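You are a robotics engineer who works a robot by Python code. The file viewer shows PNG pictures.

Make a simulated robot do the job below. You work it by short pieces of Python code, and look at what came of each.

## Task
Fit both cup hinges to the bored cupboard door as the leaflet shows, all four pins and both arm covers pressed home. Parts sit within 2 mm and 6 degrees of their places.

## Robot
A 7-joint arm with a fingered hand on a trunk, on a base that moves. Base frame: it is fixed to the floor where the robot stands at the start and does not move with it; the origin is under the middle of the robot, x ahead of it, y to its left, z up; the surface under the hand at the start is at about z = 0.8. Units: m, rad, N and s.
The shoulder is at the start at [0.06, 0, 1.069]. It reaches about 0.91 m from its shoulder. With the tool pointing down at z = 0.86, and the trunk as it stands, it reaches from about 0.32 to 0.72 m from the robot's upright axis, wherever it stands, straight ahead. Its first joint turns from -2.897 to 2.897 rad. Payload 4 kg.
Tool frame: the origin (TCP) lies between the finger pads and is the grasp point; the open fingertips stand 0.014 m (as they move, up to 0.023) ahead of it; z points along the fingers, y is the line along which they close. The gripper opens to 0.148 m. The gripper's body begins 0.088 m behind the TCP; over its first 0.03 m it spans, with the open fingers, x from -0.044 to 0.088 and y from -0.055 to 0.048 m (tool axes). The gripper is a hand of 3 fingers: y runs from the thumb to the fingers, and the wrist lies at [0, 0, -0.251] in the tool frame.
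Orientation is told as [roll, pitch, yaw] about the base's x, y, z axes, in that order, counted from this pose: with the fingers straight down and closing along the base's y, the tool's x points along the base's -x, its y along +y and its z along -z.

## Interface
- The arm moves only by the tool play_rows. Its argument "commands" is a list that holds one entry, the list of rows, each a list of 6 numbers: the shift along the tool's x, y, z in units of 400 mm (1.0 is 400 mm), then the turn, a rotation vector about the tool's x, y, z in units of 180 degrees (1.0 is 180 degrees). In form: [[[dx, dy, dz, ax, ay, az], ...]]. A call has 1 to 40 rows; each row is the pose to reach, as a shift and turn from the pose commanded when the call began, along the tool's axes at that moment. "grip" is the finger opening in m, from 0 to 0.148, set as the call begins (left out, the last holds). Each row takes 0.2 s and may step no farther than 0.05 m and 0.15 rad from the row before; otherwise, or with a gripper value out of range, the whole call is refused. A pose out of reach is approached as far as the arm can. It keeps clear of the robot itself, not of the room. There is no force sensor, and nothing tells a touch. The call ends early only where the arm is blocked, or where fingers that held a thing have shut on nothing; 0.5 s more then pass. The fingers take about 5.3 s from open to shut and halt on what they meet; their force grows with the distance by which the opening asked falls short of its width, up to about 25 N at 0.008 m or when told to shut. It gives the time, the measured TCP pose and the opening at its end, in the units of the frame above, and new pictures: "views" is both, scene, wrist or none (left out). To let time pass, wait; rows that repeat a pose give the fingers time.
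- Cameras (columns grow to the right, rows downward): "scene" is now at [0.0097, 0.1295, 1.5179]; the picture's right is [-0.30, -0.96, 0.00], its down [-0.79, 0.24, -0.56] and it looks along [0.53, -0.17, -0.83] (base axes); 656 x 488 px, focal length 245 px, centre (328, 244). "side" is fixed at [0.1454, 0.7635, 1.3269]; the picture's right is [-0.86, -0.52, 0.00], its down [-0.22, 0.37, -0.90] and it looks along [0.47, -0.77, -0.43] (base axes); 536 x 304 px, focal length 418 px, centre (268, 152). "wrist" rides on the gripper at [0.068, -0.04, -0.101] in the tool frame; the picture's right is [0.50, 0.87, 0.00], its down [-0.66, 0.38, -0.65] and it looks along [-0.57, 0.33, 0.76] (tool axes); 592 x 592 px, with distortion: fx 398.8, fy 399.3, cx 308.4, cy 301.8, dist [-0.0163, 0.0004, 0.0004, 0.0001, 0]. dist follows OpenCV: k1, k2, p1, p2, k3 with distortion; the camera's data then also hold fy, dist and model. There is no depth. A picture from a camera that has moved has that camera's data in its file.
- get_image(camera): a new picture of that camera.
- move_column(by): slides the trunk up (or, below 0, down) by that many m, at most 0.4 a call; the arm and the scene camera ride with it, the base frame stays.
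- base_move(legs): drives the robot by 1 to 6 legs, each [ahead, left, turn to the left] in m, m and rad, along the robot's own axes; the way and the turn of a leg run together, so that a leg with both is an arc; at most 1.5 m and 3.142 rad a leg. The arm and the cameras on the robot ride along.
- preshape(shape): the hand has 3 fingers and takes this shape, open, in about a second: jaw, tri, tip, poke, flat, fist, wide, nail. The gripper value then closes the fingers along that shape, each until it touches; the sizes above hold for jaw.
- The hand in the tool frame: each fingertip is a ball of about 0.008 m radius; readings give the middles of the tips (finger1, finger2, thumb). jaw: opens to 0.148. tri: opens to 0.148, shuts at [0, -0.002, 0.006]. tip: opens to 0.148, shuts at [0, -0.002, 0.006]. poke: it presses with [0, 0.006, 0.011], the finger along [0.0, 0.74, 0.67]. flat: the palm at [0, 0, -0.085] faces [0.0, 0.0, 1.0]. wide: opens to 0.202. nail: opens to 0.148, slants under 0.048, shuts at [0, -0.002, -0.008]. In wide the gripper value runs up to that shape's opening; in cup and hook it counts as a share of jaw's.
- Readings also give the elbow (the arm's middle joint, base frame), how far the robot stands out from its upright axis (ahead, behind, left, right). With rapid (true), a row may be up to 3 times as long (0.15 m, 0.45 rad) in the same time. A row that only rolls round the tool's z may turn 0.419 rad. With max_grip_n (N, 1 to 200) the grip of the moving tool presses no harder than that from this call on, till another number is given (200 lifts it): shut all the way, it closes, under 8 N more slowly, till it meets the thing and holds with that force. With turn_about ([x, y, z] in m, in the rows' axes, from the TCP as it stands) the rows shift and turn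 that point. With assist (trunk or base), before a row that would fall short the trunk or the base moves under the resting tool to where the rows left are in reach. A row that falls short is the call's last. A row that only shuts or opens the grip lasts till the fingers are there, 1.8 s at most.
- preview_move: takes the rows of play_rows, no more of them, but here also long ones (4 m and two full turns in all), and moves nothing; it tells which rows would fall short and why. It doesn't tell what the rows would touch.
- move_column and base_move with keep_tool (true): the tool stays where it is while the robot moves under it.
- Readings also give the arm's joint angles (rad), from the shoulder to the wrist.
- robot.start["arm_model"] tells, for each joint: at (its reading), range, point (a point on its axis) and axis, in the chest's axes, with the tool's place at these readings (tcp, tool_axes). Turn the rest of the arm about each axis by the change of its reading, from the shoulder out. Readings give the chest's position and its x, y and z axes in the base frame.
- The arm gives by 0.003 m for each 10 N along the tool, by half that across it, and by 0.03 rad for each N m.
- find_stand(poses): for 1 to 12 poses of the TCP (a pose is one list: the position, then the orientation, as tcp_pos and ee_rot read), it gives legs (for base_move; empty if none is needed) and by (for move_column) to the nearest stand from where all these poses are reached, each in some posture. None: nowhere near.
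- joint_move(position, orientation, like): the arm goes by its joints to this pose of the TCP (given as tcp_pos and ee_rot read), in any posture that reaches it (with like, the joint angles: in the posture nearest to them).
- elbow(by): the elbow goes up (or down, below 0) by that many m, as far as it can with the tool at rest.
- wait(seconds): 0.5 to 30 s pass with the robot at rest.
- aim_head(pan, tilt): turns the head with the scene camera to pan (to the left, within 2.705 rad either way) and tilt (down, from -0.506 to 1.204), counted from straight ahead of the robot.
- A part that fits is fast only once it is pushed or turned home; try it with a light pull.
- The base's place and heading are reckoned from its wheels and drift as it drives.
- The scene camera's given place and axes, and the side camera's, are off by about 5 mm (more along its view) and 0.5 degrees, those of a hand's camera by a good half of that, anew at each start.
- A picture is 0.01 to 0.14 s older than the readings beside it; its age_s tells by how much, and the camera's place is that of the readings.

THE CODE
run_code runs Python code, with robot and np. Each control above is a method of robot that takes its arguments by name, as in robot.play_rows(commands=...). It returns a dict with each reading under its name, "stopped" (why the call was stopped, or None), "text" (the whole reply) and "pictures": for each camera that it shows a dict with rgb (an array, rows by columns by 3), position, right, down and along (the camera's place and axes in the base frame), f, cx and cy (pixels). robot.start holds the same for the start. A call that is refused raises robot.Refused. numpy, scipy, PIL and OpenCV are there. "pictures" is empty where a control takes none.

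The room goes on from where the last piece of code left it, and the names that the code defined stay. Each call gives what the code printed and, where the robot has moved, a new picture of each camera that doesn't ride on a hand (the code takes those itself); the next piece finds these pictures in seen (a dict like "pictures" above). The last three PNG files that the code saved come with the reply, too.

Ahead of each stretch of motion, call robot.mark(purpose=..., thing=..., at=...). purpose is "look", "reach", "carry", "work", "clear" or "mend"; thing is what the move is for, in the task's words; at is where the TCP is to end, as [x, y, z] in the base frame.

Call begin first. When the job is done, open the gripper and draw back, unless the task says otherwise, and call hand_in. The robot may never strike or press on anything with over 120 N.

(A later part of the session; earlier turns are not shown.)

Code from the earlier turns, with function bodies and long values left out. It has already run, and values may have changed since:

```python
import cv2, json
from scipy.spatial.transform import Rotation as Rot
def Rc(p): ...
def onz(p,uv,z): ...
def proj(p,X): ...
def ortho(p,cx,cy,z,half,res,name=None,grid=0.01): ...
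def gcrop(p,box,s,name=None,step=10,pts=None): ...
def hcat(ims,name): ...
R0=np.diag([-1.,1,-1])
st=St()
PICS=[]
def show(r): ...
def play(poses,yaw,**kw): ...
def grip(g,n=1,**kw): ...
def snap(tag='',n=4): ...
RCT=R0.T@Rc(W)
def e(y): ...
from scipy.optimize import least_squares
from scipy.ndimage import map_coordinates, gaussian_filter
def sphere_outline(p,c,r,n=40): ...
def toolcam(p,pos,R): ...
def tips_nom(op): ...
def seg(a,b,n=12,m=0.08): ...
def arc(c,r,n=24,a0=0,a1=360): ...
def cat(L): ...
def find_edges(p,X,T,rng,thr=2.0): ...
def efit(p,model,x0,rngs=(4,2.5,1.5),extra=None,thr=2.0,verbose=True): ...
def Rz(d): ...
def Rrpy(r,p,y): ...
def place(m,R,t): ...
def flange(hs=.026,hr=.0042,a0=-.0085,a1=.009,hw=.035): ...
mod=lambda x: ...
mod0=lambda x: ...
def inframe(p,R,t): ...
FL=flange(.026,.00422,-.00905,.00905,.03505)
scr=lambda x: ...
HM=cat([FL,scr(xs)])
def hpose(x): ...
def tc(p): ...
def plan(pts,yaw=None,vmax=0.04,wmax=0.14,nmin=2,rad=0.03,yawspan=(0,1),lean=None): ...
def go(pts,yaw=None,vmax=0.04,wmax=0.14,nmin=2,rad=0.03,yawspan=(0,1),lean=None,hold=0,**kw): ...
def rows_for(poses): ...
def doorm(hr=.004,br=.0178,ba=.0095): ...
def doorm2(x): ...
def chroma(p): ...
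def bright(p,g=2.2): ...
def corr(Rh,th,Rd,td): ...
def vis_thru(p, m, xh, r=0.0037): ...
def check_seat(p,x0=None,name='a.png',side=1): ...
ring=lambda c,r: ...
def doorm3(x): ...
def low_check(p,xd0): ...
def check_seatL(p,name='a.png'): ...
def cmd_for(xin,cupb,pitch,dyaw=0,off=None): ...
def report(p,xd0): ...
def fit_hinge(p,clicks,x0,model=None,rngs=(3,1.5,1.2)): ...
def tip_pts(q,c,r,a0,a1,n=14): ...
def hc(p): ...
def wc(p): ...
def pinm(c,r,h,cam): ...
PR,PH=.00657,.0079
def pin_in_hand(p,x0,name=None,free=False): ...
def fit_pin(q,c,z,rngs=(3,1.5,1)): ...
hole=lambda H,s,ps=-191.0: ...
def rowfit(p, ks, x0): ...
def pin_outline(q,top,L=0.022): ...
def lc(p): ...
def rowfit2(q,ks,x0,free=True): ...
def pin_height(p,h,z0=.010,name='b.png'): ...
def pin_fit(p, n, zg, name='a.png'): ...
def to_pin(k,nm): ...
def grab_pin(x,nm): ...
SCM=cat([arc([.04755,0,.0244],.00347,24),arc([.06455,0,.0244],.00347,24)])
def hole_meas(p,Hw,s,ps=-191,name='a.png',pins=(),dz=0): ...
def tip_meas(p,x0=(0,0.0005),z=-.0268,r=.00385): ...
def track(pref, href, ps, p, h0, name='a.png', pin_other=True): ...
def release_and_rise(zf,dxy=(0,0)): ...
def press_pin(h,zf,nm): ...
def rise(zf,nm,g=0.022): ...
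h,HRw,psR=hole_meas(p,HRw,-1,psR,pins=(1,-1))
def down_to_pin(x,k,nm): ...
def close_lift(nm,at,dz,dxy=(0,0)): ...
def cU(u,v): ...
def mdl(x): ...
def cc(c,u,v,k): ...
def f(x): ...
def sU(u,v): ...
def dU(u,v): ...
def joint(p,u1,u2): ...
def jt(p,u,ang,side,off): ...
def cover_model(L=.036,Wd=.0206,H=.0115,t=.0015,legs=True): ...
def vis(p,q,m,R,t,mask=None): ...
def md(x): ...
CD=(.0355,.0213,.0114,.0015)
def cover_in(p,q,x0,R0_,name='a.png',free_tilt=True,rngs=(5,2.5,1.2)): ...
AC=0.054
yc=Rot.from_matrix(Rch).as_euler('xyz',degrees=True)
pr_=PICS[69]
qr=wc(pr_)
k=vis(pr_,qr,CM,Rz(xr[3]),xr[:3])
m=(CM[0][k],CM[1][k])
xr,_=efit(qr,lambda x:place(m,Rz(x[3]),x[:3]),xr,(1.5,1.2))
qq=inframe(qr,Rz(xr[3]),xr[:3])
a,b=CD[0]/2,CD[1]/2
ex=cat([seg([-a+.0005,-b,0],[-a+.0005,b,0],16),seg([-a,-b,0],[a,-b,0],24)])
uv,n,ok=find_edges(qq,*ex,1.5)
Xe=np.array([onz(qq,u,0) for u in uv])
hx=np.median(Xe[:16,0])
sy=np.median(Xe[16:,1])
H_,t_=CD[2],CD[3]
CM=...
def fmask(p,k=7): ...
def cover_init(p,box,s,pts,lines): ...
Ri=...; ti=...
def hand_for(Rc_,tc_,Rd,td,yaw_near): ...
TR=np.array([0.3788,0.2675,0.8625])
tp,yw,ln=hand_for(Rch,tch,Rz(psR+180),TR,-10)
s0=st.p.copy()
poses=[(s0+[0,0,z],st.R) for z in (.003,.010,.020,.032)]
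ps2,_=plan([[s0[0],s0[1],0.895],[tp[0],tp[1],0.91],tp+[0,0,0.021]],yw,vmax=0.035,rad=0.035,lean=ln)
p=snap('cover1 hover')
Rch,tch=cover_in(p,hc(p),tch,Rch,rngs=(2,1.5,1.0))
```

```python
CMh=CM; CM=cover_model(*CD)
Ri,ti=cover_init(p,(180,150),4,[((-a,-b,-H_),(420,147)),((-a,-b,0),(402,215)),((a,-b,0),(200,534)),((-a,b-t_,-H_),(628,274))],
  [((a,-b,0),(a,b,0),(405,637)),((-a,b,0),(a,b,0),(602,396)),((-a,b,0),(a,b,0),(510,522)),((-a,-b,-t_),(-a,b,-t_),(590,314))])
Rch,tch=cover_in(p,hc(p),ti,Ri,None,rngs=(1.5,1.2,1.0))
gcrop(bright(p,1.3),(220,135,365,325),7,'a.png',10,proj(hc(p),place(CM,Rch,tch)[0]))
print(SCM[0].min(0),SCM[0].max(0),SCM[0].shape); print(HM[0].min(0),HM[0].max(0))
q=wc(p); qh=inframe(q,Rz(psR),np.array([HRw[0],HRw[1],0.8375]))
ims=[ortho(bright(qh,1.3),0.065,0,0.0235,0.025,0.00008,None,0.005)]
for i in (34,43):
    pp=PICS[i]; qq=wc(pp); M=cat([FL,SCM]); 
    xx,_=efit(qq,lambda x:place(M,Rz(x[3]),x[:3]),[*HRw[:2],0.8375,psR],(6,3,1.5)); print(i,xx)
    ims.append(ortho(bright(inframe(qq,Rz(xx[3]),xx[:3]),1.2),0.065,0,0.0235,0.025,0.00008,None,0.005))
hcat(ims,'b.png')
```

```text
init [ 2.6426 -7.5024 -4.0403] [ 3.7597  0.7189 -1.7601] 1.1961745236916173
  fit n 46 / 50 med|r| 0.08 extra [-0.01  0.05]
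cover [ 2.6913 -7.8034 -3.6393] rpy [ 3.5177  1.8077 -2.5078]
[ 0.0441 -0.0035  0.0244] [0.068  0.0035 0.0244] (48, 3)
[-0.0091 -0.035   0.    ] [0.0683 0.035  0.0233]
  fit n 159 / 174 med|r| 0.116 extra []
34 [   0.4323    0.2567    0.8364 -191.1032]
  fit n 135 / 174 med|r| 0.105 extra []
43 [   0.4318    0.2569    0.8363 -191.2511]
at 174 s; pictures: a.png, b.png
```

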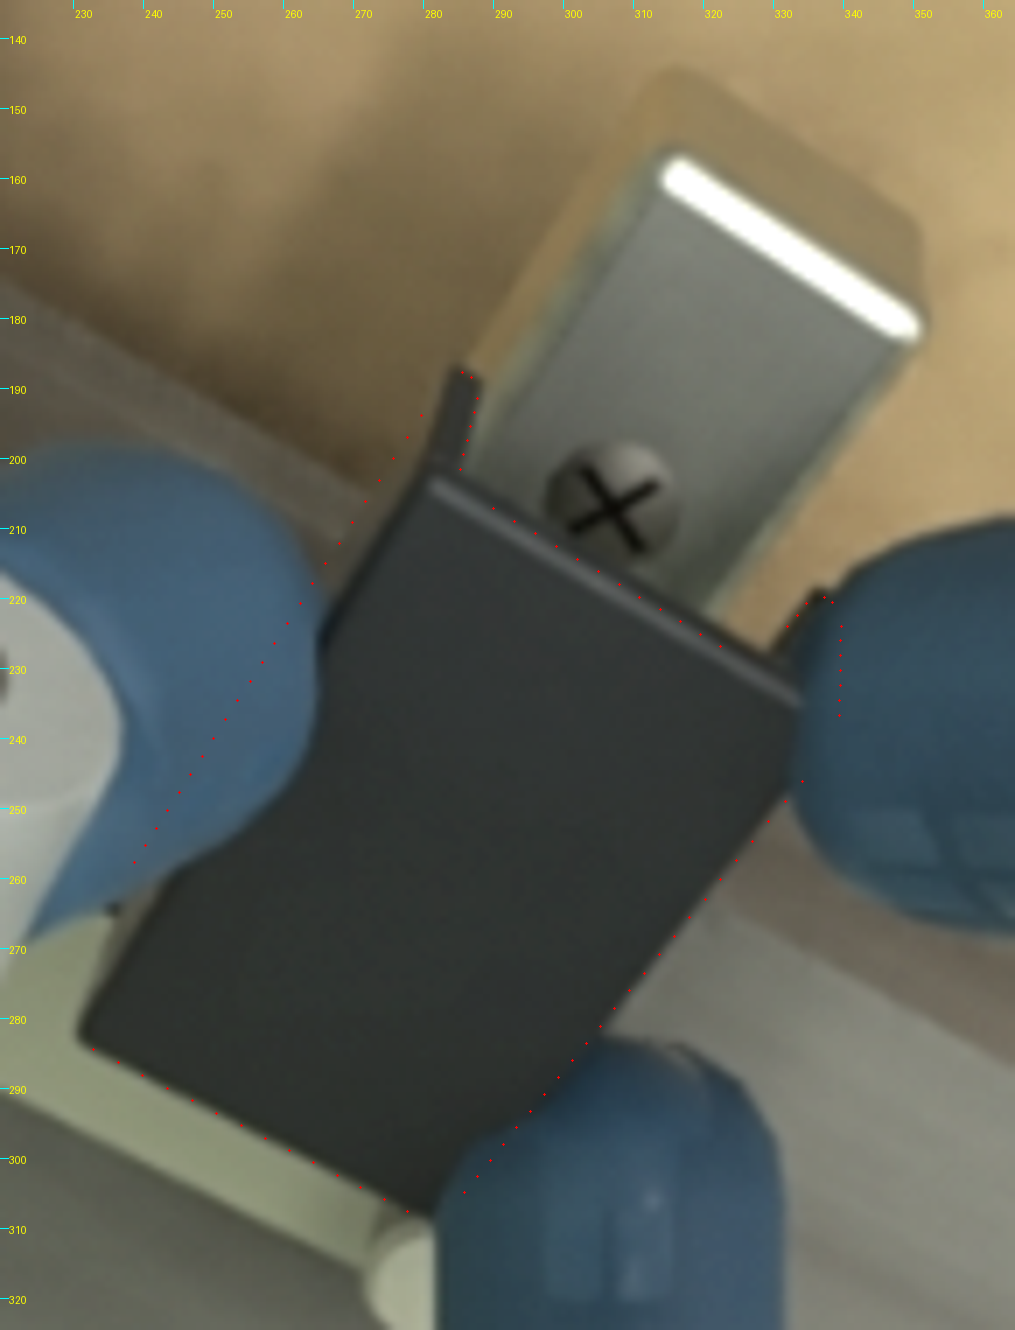

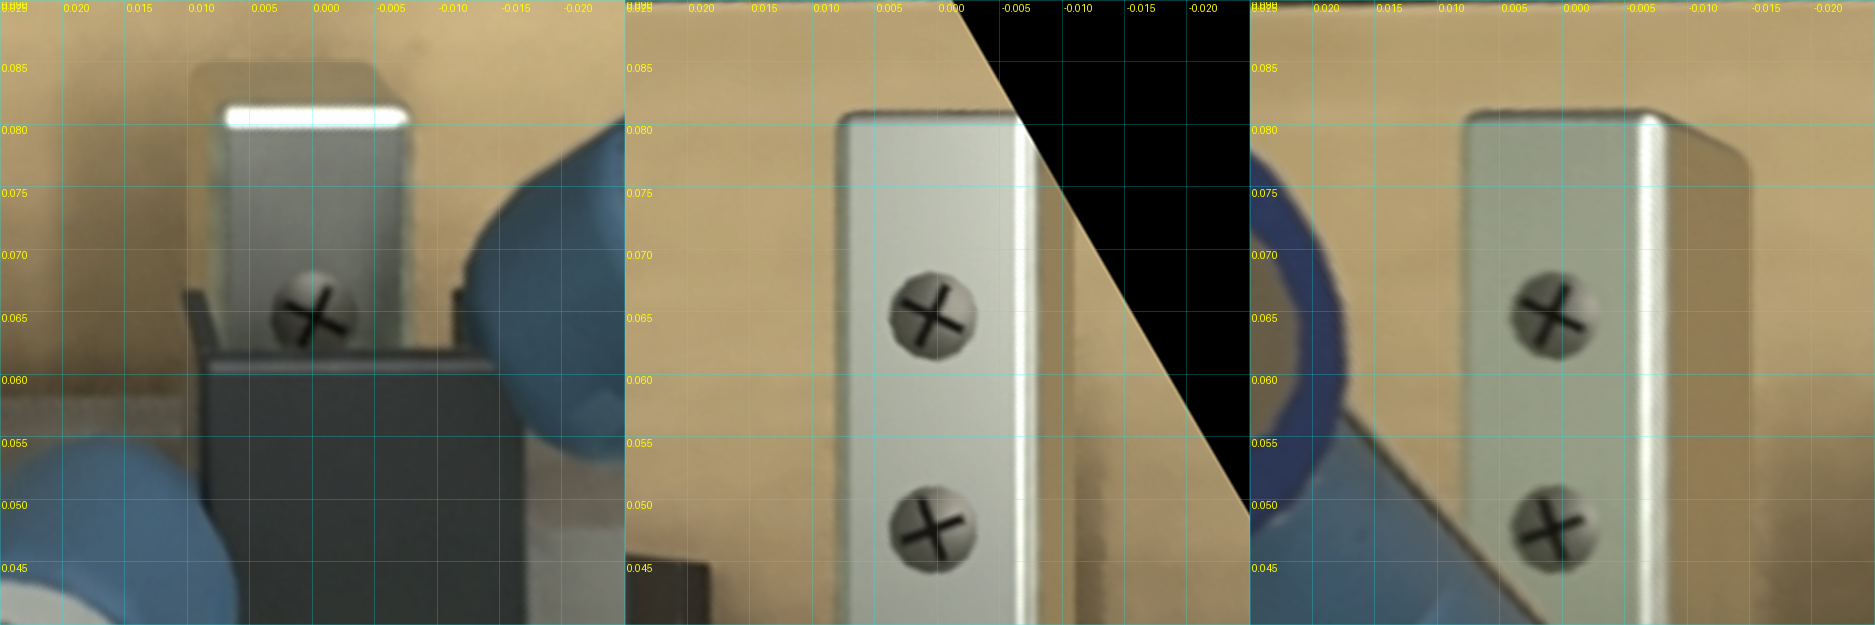

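```python
AM=cat([arc([.0645,0,.0244],.0035,24),seg([-.0091,-.02,0],[-.0091,.02,0],24),seg([.0323,-.075,-.0014],[.0323,-.022,-.0014],25),seg([.0323,.022,-.0014],[.0323,.075,-.0014],25),seg([.079,-.0079,.0228],[.06,-.0079,.0228],12)])
def occl(p,Rc_=None,tc_=None):
    M=fmask(p,7)
    q=hc(p)
    if Rc_ is not None:
        X=np.array([[sx*(a+.001),sy_*(b+.001),z] for sx in(-1,1) for sy_ in(-1,1) for z in (0,-.002)])@Rc_.T+tc_
        im=np.zeros((592,592),np.uint8); cv2.fillConvexPoly(im,cv2.convexHull(proj(q,X).round().astype(np.int32)),1); M=M|(im>0)
    M=M.copy(); M[200:,:240]|=np.tri(392,240,300,dtype=bool)&(np.arange(200,592)[:,None]<297); M[200:,:130]=True; M[195:290,370:]=True; M[230:,455:]=True; M[345:,275:340]=True; M[195:320,425:]=True
    return M
def arm_fit(p,x0,M,name='a.png',rngs=(4,2,1.2),model=None):
    model=AM if model is None else model
    q=wc(p); k=vis(p,q,model,Rz(x0[3]),np.array(x0[:3]),M); m=(model[0][k],model[1][k])
    x,_=efit(q,lambda x:place(m,Rz(x[3]),x[:3]),x0,rngs); print('hinge',x)
    if name: gcrop(bright(p,1.3),(100,100,480,360),3.5,name,20,proj(q,place(m,Rz(x[3]),x[:3])[0]))
    return x
def rel(p,Rc_,tc_,xh):
    RH=Rc(p)@(R0@RCT).T; Rw=RH@Rc_; tw=p['cp']+RH@tc_; Rh_=Rz(xh[3])
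    print('cover top centre in hinge frame (mm)',Rh_.T@(tw-xh[:3])*1000,'rpy',Rot.from_matrix(Rz(xh[3]+180).T@Rw).as_euler('xyz',degrees=True))
    for sx in(-1,1): print('   lower mouth, end',sx,Rh_.T@(tw+Rw@[sx*a,0,-H_]-xh[:3])*1000)
    return Rw,tw
xh=arm_fit(p,[*HRw[:2],0.8375,psR],occl(p,Rch,tch)); Rw,tw=rel(p,Rch,tch,xh)
```

```text
fit n 77 / 84 med|r| 0.1 extra []
hinge [   0.4319    0.2577    0.836  -190.7184]
cover top centre in hinge frame (mm) [53.632   1.6421 47.981 ] rpy [-0.0801  1.48   -0.7378]
   lower mouth, end -1 [71.6692  1.4258 37.0433]
   lower mouth, end 1 [36.184   1.8827 36.1264]
at 174 s; pictures: a.png
```

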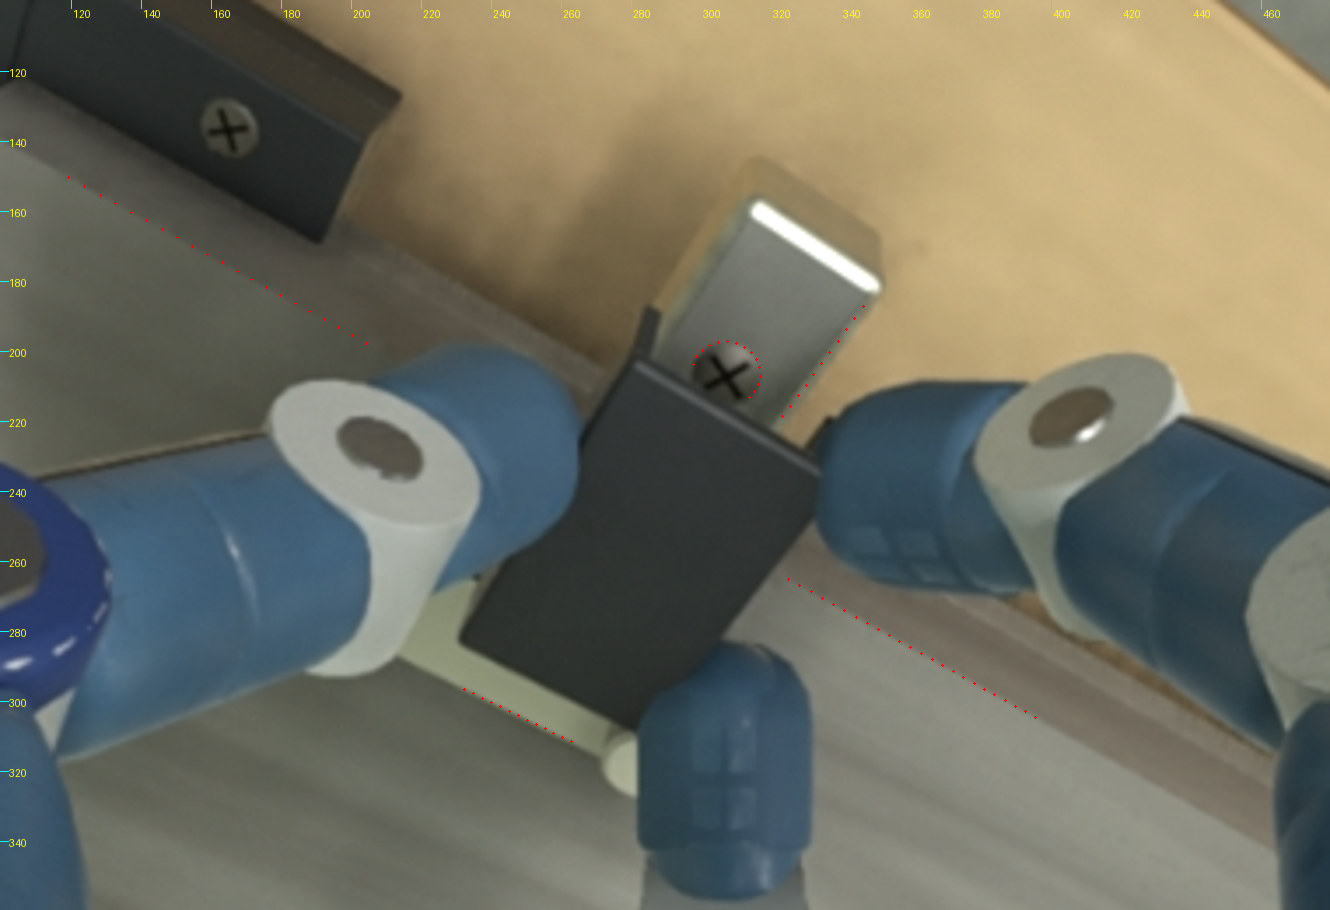

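```python
AC=0.0543
d=Rz(xh[3])@np.array([AC-0.0538,-0.0016,-0.011])
go([st.p+d],st.yaw+0.2,vmax=0.004,lean=[-3.4,-1.1])
p=snap('cover1 low'); Rch,tch=cover_in(p,hc(p),tch,Rch,None,rngs=(2,1.5,1.0))
xh=arm_fit(p,xh,occl(p,Rch,tch)); Rw,tw=rel(p,Rch,tch,xh)
gcrop(bright(p,1.3),(220,135,365,325),7,'b.png',10,proj(hc(p),place(CM,Rch,tch)[0]))
```

```text
t 175.3 stopped None 
 cmd [0.3772 0.2761 0.8761] -8.75 tcp [0.3771, 0.2759, 0.875] d(mm) [-0.1 -0.2 -1.1] rot [-3.84 -1.26 -8.77] open 0.0283 
 tips [[0.0153, 0.0091, 0.0047], [-0.0154, 0.0091, 0.0041], [-0.0004, -0.0244, 0.0064]] 
 q [-0.585, 0.335, -0.007, 2.224, -0.105, 0.616, -0.754] elbow [0.1997, 0.1765, 1.3756] chest [0.0169, 0.0998, 1.0678]
pic 72 cam in cmd tool [ 0.07   -0.0396 -0.1004] rot [ 0.0056 -0.0016 -0.0002]
  fit n 47 / 52 med|r| 0.107 extra [-0.02 -0.03]
cover [ 3.1796 -7.5102 -4.4245] rpy [ 3.0581  1.1711 -2.8136]
  fit n 71 / 75 med|r| 0.097 extra []
hinge [   0.4321    0.2579    0.8371 -190.6668]
cover top centre in hinge frame (mm) [53.773  -0.0139 35.182 ] rpy [-0.5976 -0.2059 -0.9453]
   lower mouth, end -1 [71.4815 -0.1871 23.7189]
   lower mouth, end 1 [35.9865  0.3985 23.8465]
at 175 s; pictures: scene, side, a.png, b.png
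```

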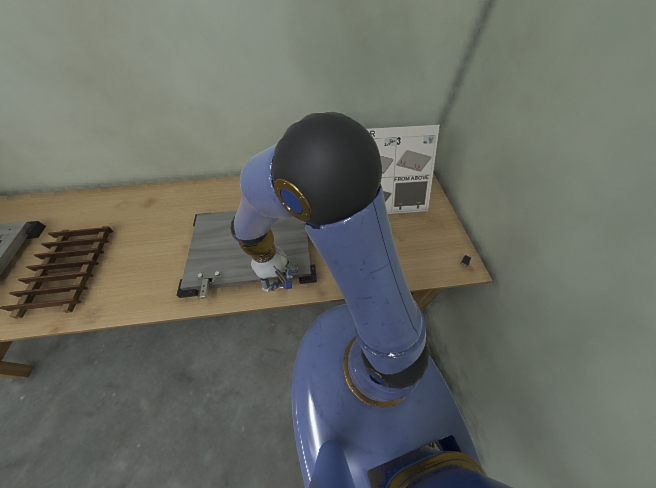

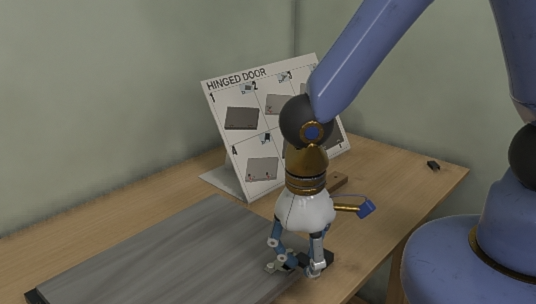

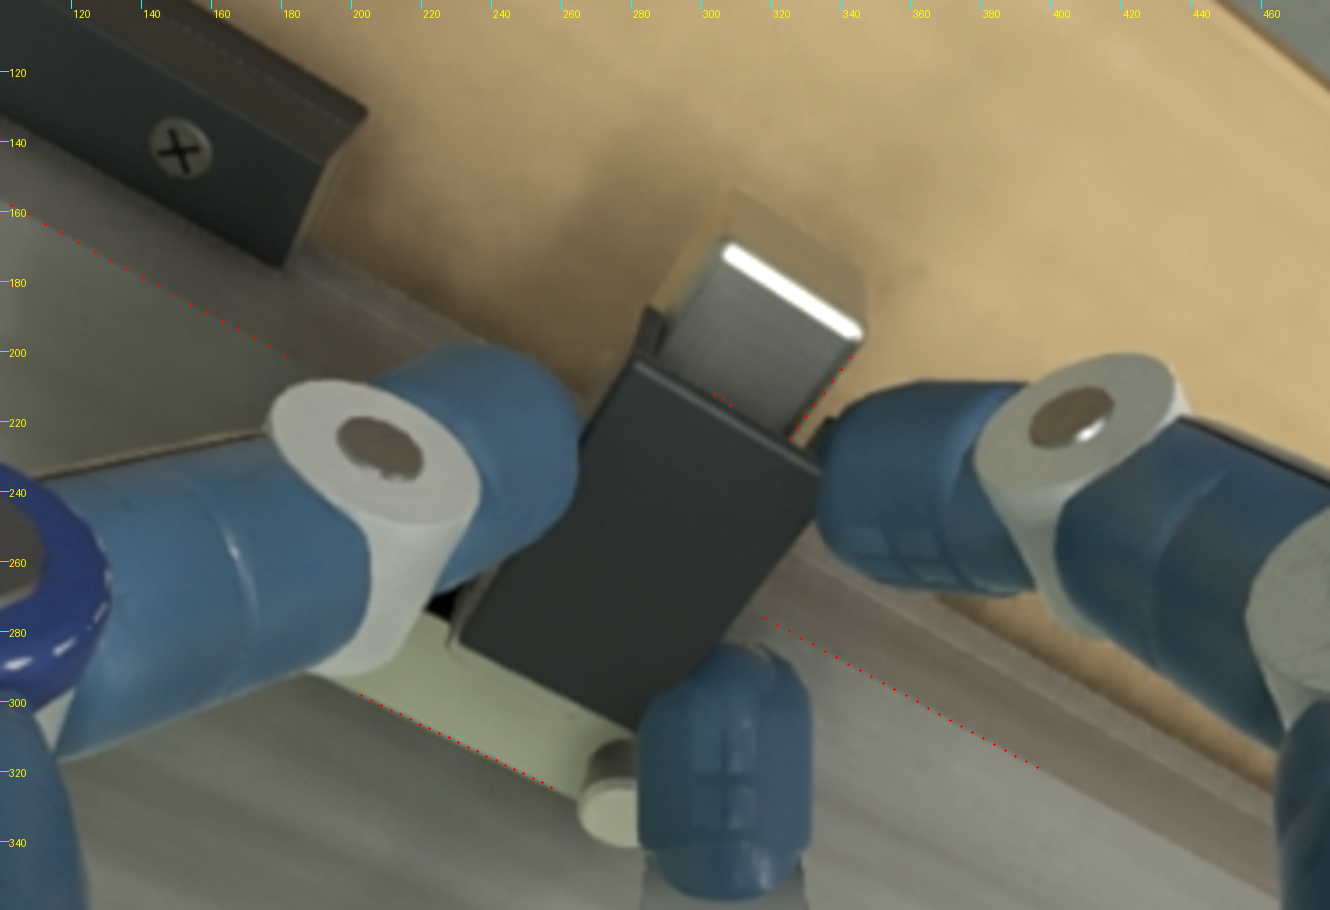

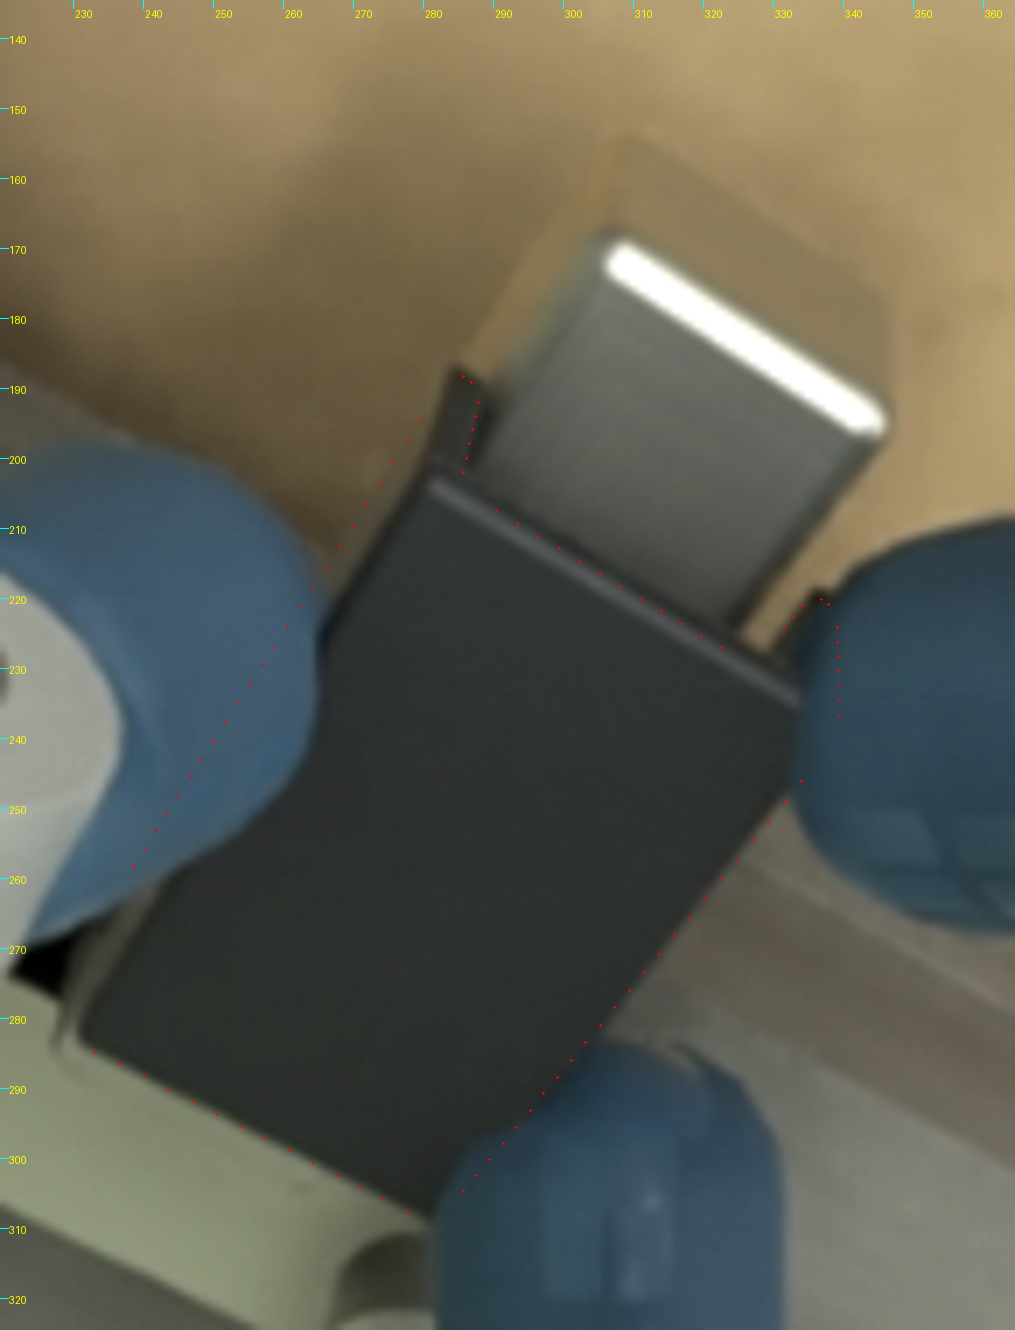

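```python
ph=PICS[71]; xh0=arm_fit(ph,[0.4319,0.2577,0.836,-190.72],occl(ph,Rch,tch),None,(1.5,1.2))
qh=inframe(wc(ph),Rz(xh0[3]),xh0[:3])
ex=cat([seg([.0797,-.006,.0236],[.0797,.006,.0236],14),seg([.0812,-.006,.023],[.0812,.006,.023],14)])
uv,n,ok=find_edges(qh,*ex,2.0); Xe=np.array([onz(qh,u,X[2]) for u,X in zip(uv,ex[0])]); print(Xe[:14,0].mean(),Xe[14:,0].mean(),ok.sum())
AM=cat([AM,(Xe,ex[1])])
xh=arm_fit(p,xh,occl(p,Rch,tch),None,(1.5,1.2)); Rw,tw=rel(p,Rch,tch,xh)
c=Rz(xh[3]).T@(tw-xh[:3]); da=np.clip(AC-c[0]-0.0001,-.001,.001)
go([st.p+Rz(xh[3])@[da,0,-0.0095]],st.yaw+0.3,vmax=0.0025)
p=snap('cover1 on'); Rch,tch=cover_in(p,hc(p),tch,Rch,None,rngs=(2,1.5,1.0))
xh=arm_fit(p,xh,occl(p,Rch,tch)); Rw,tw=rel(p,Rch,tch,xh)
gcrop(bright(p,1.3),(220,135,365,325),7,'b.png',10,proj(hc(p),place(CM,Rch,tch)[0]))
```

```text
fit n 79 / 86 med|r| 0.091 extra []
hinge [   0.4319    0.2577    0.836  -190.7191]
0.0793909697211028 0.0807563260848984 28
  fit n 95 / 99 med|r| 0.085 extra []
hinge [   0.4324    0.258     0.8367 -190.6633]
cover top centre in hinge frame (mm) [54.04    0.0877 35.5325] rpy [-0.5976 -0.2059 -0.9488]
   lower mouth, end -1 [71.7485 -0.0866 24.0694]
   lower mouth, end 1 [36.2536  0.5012 24.197 ]
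t 177.1 stopped None 
 cmd [0.3771 0.2761 0.8666] -8.45 tcp [0.376, 0.2749, 0.8657] d(mm) [-1.1 -1.2 -0.9] rot [-3.84 -1.26 -8.77] open 0.0286 
 tips [[0.0153, 0.0091, 0.0047], [-0.0157, 0.0082, 0.0039], [-0.0004, -0.0244, 0.0064]] 
 q [-0.586, 0.358, -0.009, 2.225, -0.108, 0.59, -0.749] elbow [0.2062, 0.1815, 1.3687] chest [0.0166, 0.0997, 1.0678]
pic 73 cam in cmd tool [ 0.0684 -0.0388 -0.1018] rot [ 0.0061 -0.0008  0.0069]
  fit n 45 / 52 med|r| 0.04 extra [-0.01 -0.08]
cover [ 3.6418 -7.2492 -4.9773] rpy [ 2.8504 -0.3407 -2.6909]
numpy/_core/fromnumeric.py:3860: RuntimeWarning: Mean of empty slice.
  return _methods._mean(a, axis=axis, dtype=dtype,
numpy/_core/_methods.py:144: RuntimeWarning: invalid value encountered in scalar divide
  ret = ret.dtype.type(ret / rcount)
  fit n 0 / 84 med|r| nan extra []
hinge [   0.5503    0.9705    0.8532 -191.4042]
cover top centre in hinge frame (mm) [ 28.436  722.2899   8.943 ] rpy [-0.8347 -1.6819 -0.0959]
   lower mouth, end -1 [ 45.844  722.4268  -2.9718]
   lower mouth, end 1 [ 10.3594 722.4862  -1.9298]
at 177 s; pictures: scene, side, a.png, b.png
```

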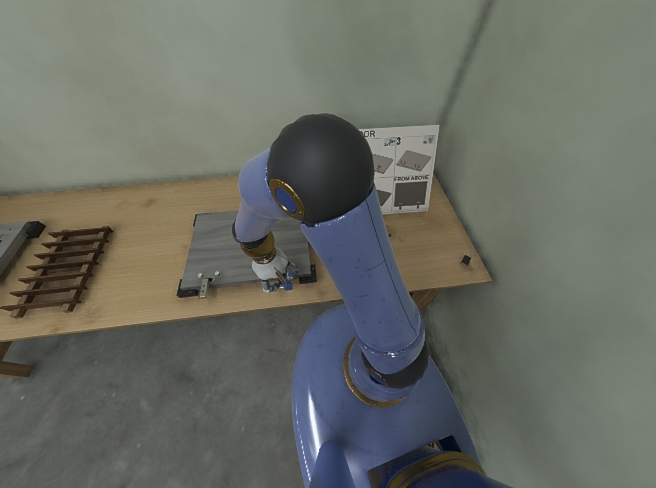

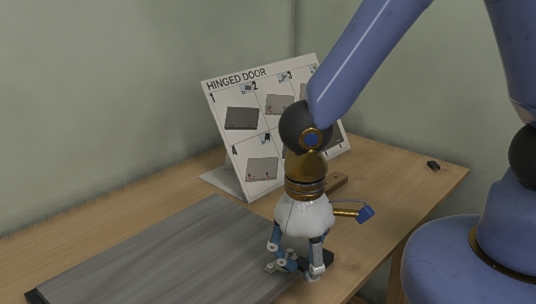

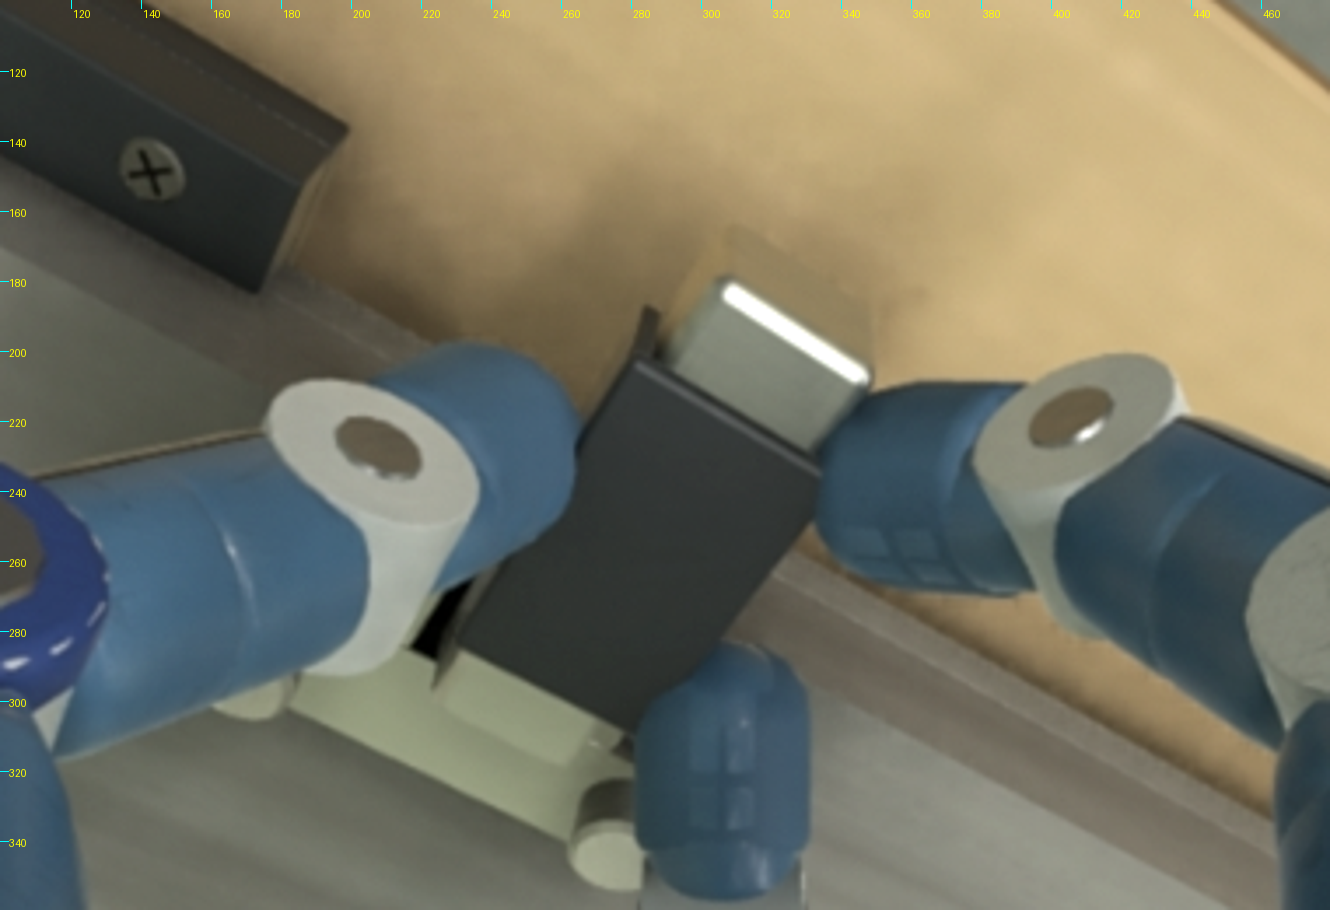

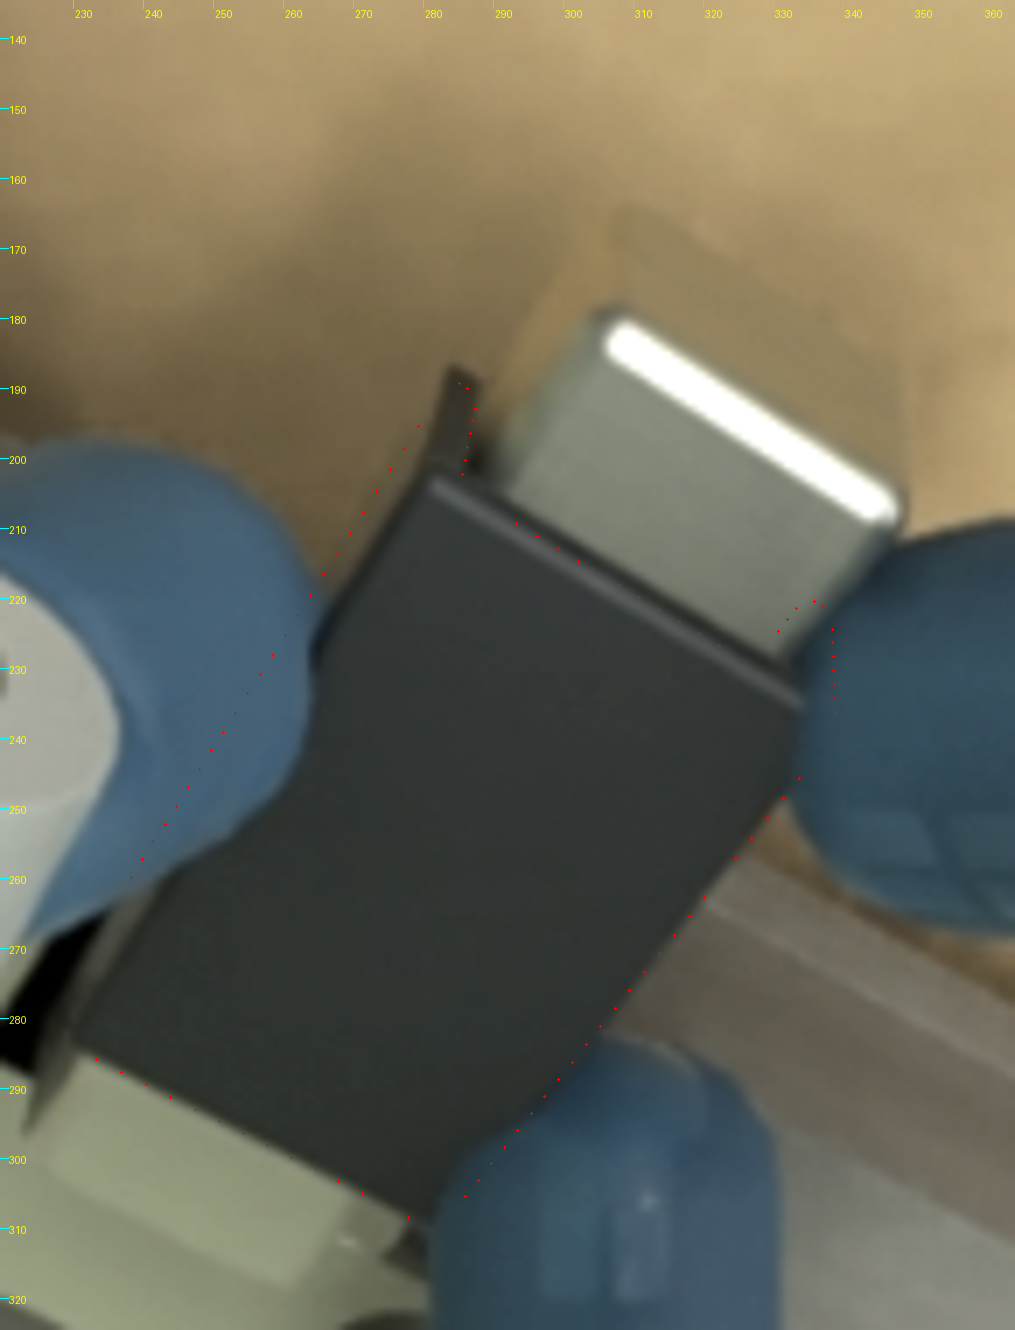

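```python
AM=cat([AM,arc([0,-.026,.0073],PR,24,90,270),arc([0,.026,.0073],PR,24,90,270)])
def arm_fit(p,x0,M,name='a.png',rngs=(4,2,1.2),model=None):
    model=AM if model is None else model; x0=np.array(x0,float)
    q=wc(p); k=vis(p,q,model,Rz(x0[3]),np.array(x0[:3]),M); m=(model[0][k],model[1][k])
    x,_=efit(q,lambda x:place(m,Rz(x[3]),x[:3]),x0,rngs,extra=lambda x:(x[:3]-x0[:3])*100); print('hinge',x)
    if name: gcrop(bright(p,1.3),(100,100,480,380),3.5,name,20,proj(q,place(m,Rz(x[3]),x[:3])[0]))
    return x
xh=arm_fit(p,[0.4334,0.2590,0.8367,-190.7],occl(p,Rch,tch)); Rw,tw=rel(p,Rch,tch,xh)
Rm=Rot.from_euler('xyz',[3.2,1.0,-2.7],degrees=True).as_matrix(); tm=np.array([2.95,-7.7,-4.0])/1000
rel(p,Rm,tm,xh)
qh=inframe(wc(p),Rz(xh[3]),xh[:3]); print('cam',qh['position'])
ortho(bright(qh,1.3),0.053,0,0.0236,0.035,0.00006,'b.png',0.005)
```

```text
fit n 73 / 111 med|r| 0.245 extra [ 0.13 -0.09 -0.37]
hinge [   0.4347    0.2581    0.833  -189.7939]
cover top centre in hinge frame (mm) [55.9437 -0.4357 29.1615] rpy [-0.8347 -1.6819 -1.7062]
   lower mouth, end -1 [73.3487 -0.788  17.2466]
   lower mouth, end 1 [37.8798  0.2685 18.2886]
cover top centre in hinge frame (mm) [56.6493 -0.0379 30.1518] rpy [-0.4834 -0.3446 -1.8015]
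   lower mouth, end -1 [74.3247 -0.4976 18.6457]
   lower mouth, end 1 [38.8429  0.6184 18.8592]
cam [0.1282 0.0239 0.1372]
at 177 s; pictures: a.png, b.png
```

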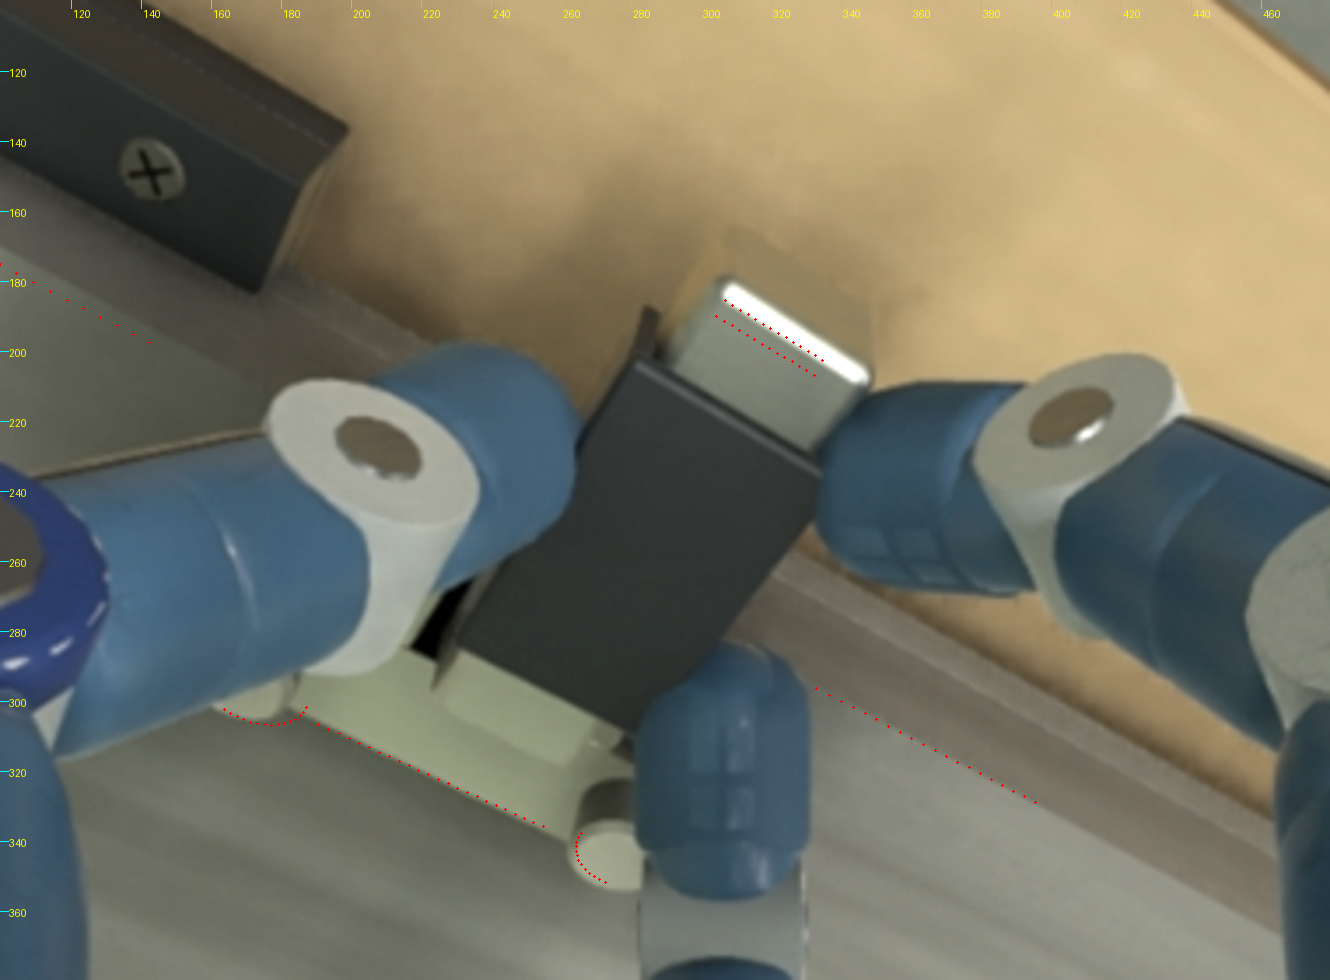

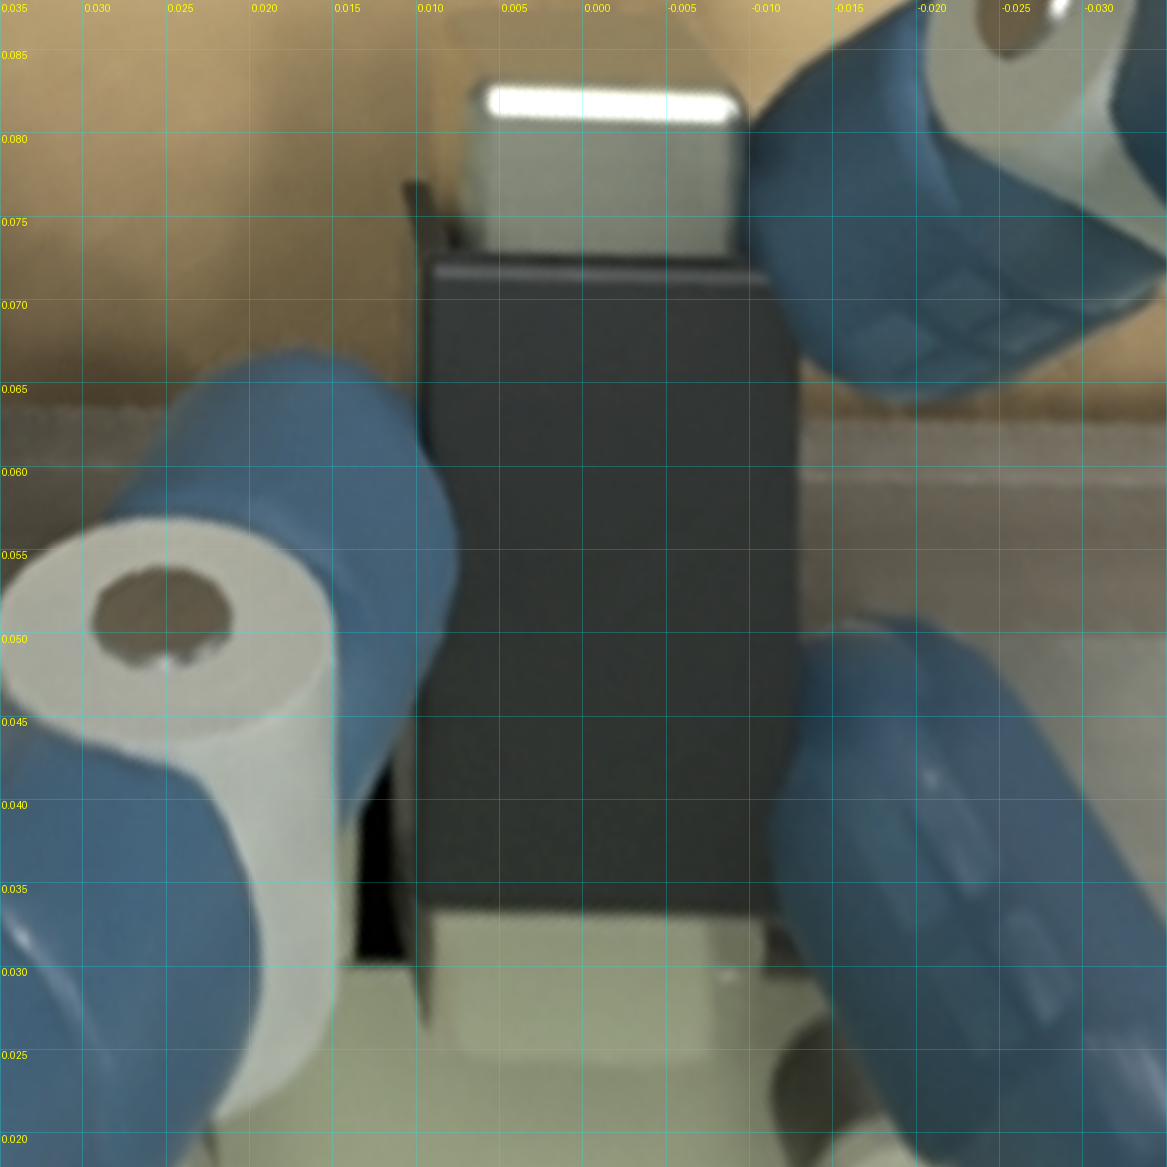

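```python
import itertools
def escore(q,X,T,cap=8):
    uv=proj(q,X); t=proj(q,X+1e-4*T)-uv; t/=np.linalg.norm(t,axis=1)[:,None]; n=np.stack([t[:,1],-t[:,0]],1)
    if 'sm' not in q: q['sm']=[gaussian_filter(q['rgb'][...,c].astype(float),0.6) for c in range(3)]
    s=lambda o:np.stack([map_coordinates(q['sm'][c],[(uv+o*n)[:,1],(uv+o*n)[:,0]],order=1,mode='nearest') for c in range(3)],-1)
    return np.log1p(np.linalg.norm(s(.7)-s(-.7),axis=1)/np.sqrt(3)/2).sum()
def arm_fit(p,x0,M,name='a.png',span=2,model=None):
    model=AM if model is None else model; x0=np.array(x0,float)
    q=wc(p); k=vis(p,q,model,Rz(x0[3]),np.array(x0[:3]),M); m=(model[0][k],model[1][k])
    g=np.arange(-span,span+.01,.5)/1000; X,T=place(m,Rz(x0[3]),x0[:3])
    d=max(itertools.product(g,g,g),key=lambda d:escore(q,X+d,T)); x0[:3]+=d
    k=vis(p,q,model,Rz(x0[3]),np.array(x0[:3]),M); m=(model[0][k],model[1][k])
    x,_=efit(q,lambda x:place(m,Rz(x[3]),x[:3]),x0,(1.8,1.2),extra=lambda x:(x[:3]-x0[:3])*100); print('hinge',x)
    if name: gcrop(bright(p,1.3),(100,100,480,380),3.5,name,20,proj(q,place(m,Rz(x[3]),x[:3])[0]))
    return x
xh=arm_fit(p,[0.4324,0.2580,0.8367,-190.7],occl(p,Rch,tch)); Rw,tw=rel(p,Rch,tch,xh); rel(p,Rm,tm,xh)
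qh=inframe(wc(p),Rz(xh[3]),xh[:3]); print('cam',qh['position'])
ortho(bright(qh,1.3),0.053,0,0.0236,0.035,0.00006,'b.png',0.005)
```

```text
fit n 112 / 117 med|r| 0.19 extra [ 0.02  0.   -0.05]
hinge [   0.4316    0.2565    0.8357 -190.8004]
cover top centre in hinge frame (mm) [53.2537 -1.5781 26.4464] rpy [-0.8347 -1.6819 -0.6997]
   lower mouth, end -1 [70.6622 -1.6246 14.5315]
   lower mouth, end 1 [35.1802 -1.1912 15.5735]
cover top centre in hinge frame (mm) [53.9522 -1.1679 27.4368] rpy [-0.4834 -0.3446 -0.795 ]
   lower mouth, end -1 [71.6329 -1.317  15.9306]
   lower mouth, end 1 [36.137  -0.8245 16.1441]
cam [0.1251 0.024  0.1345]
at 177 s; pictures: a.png, b.png
```

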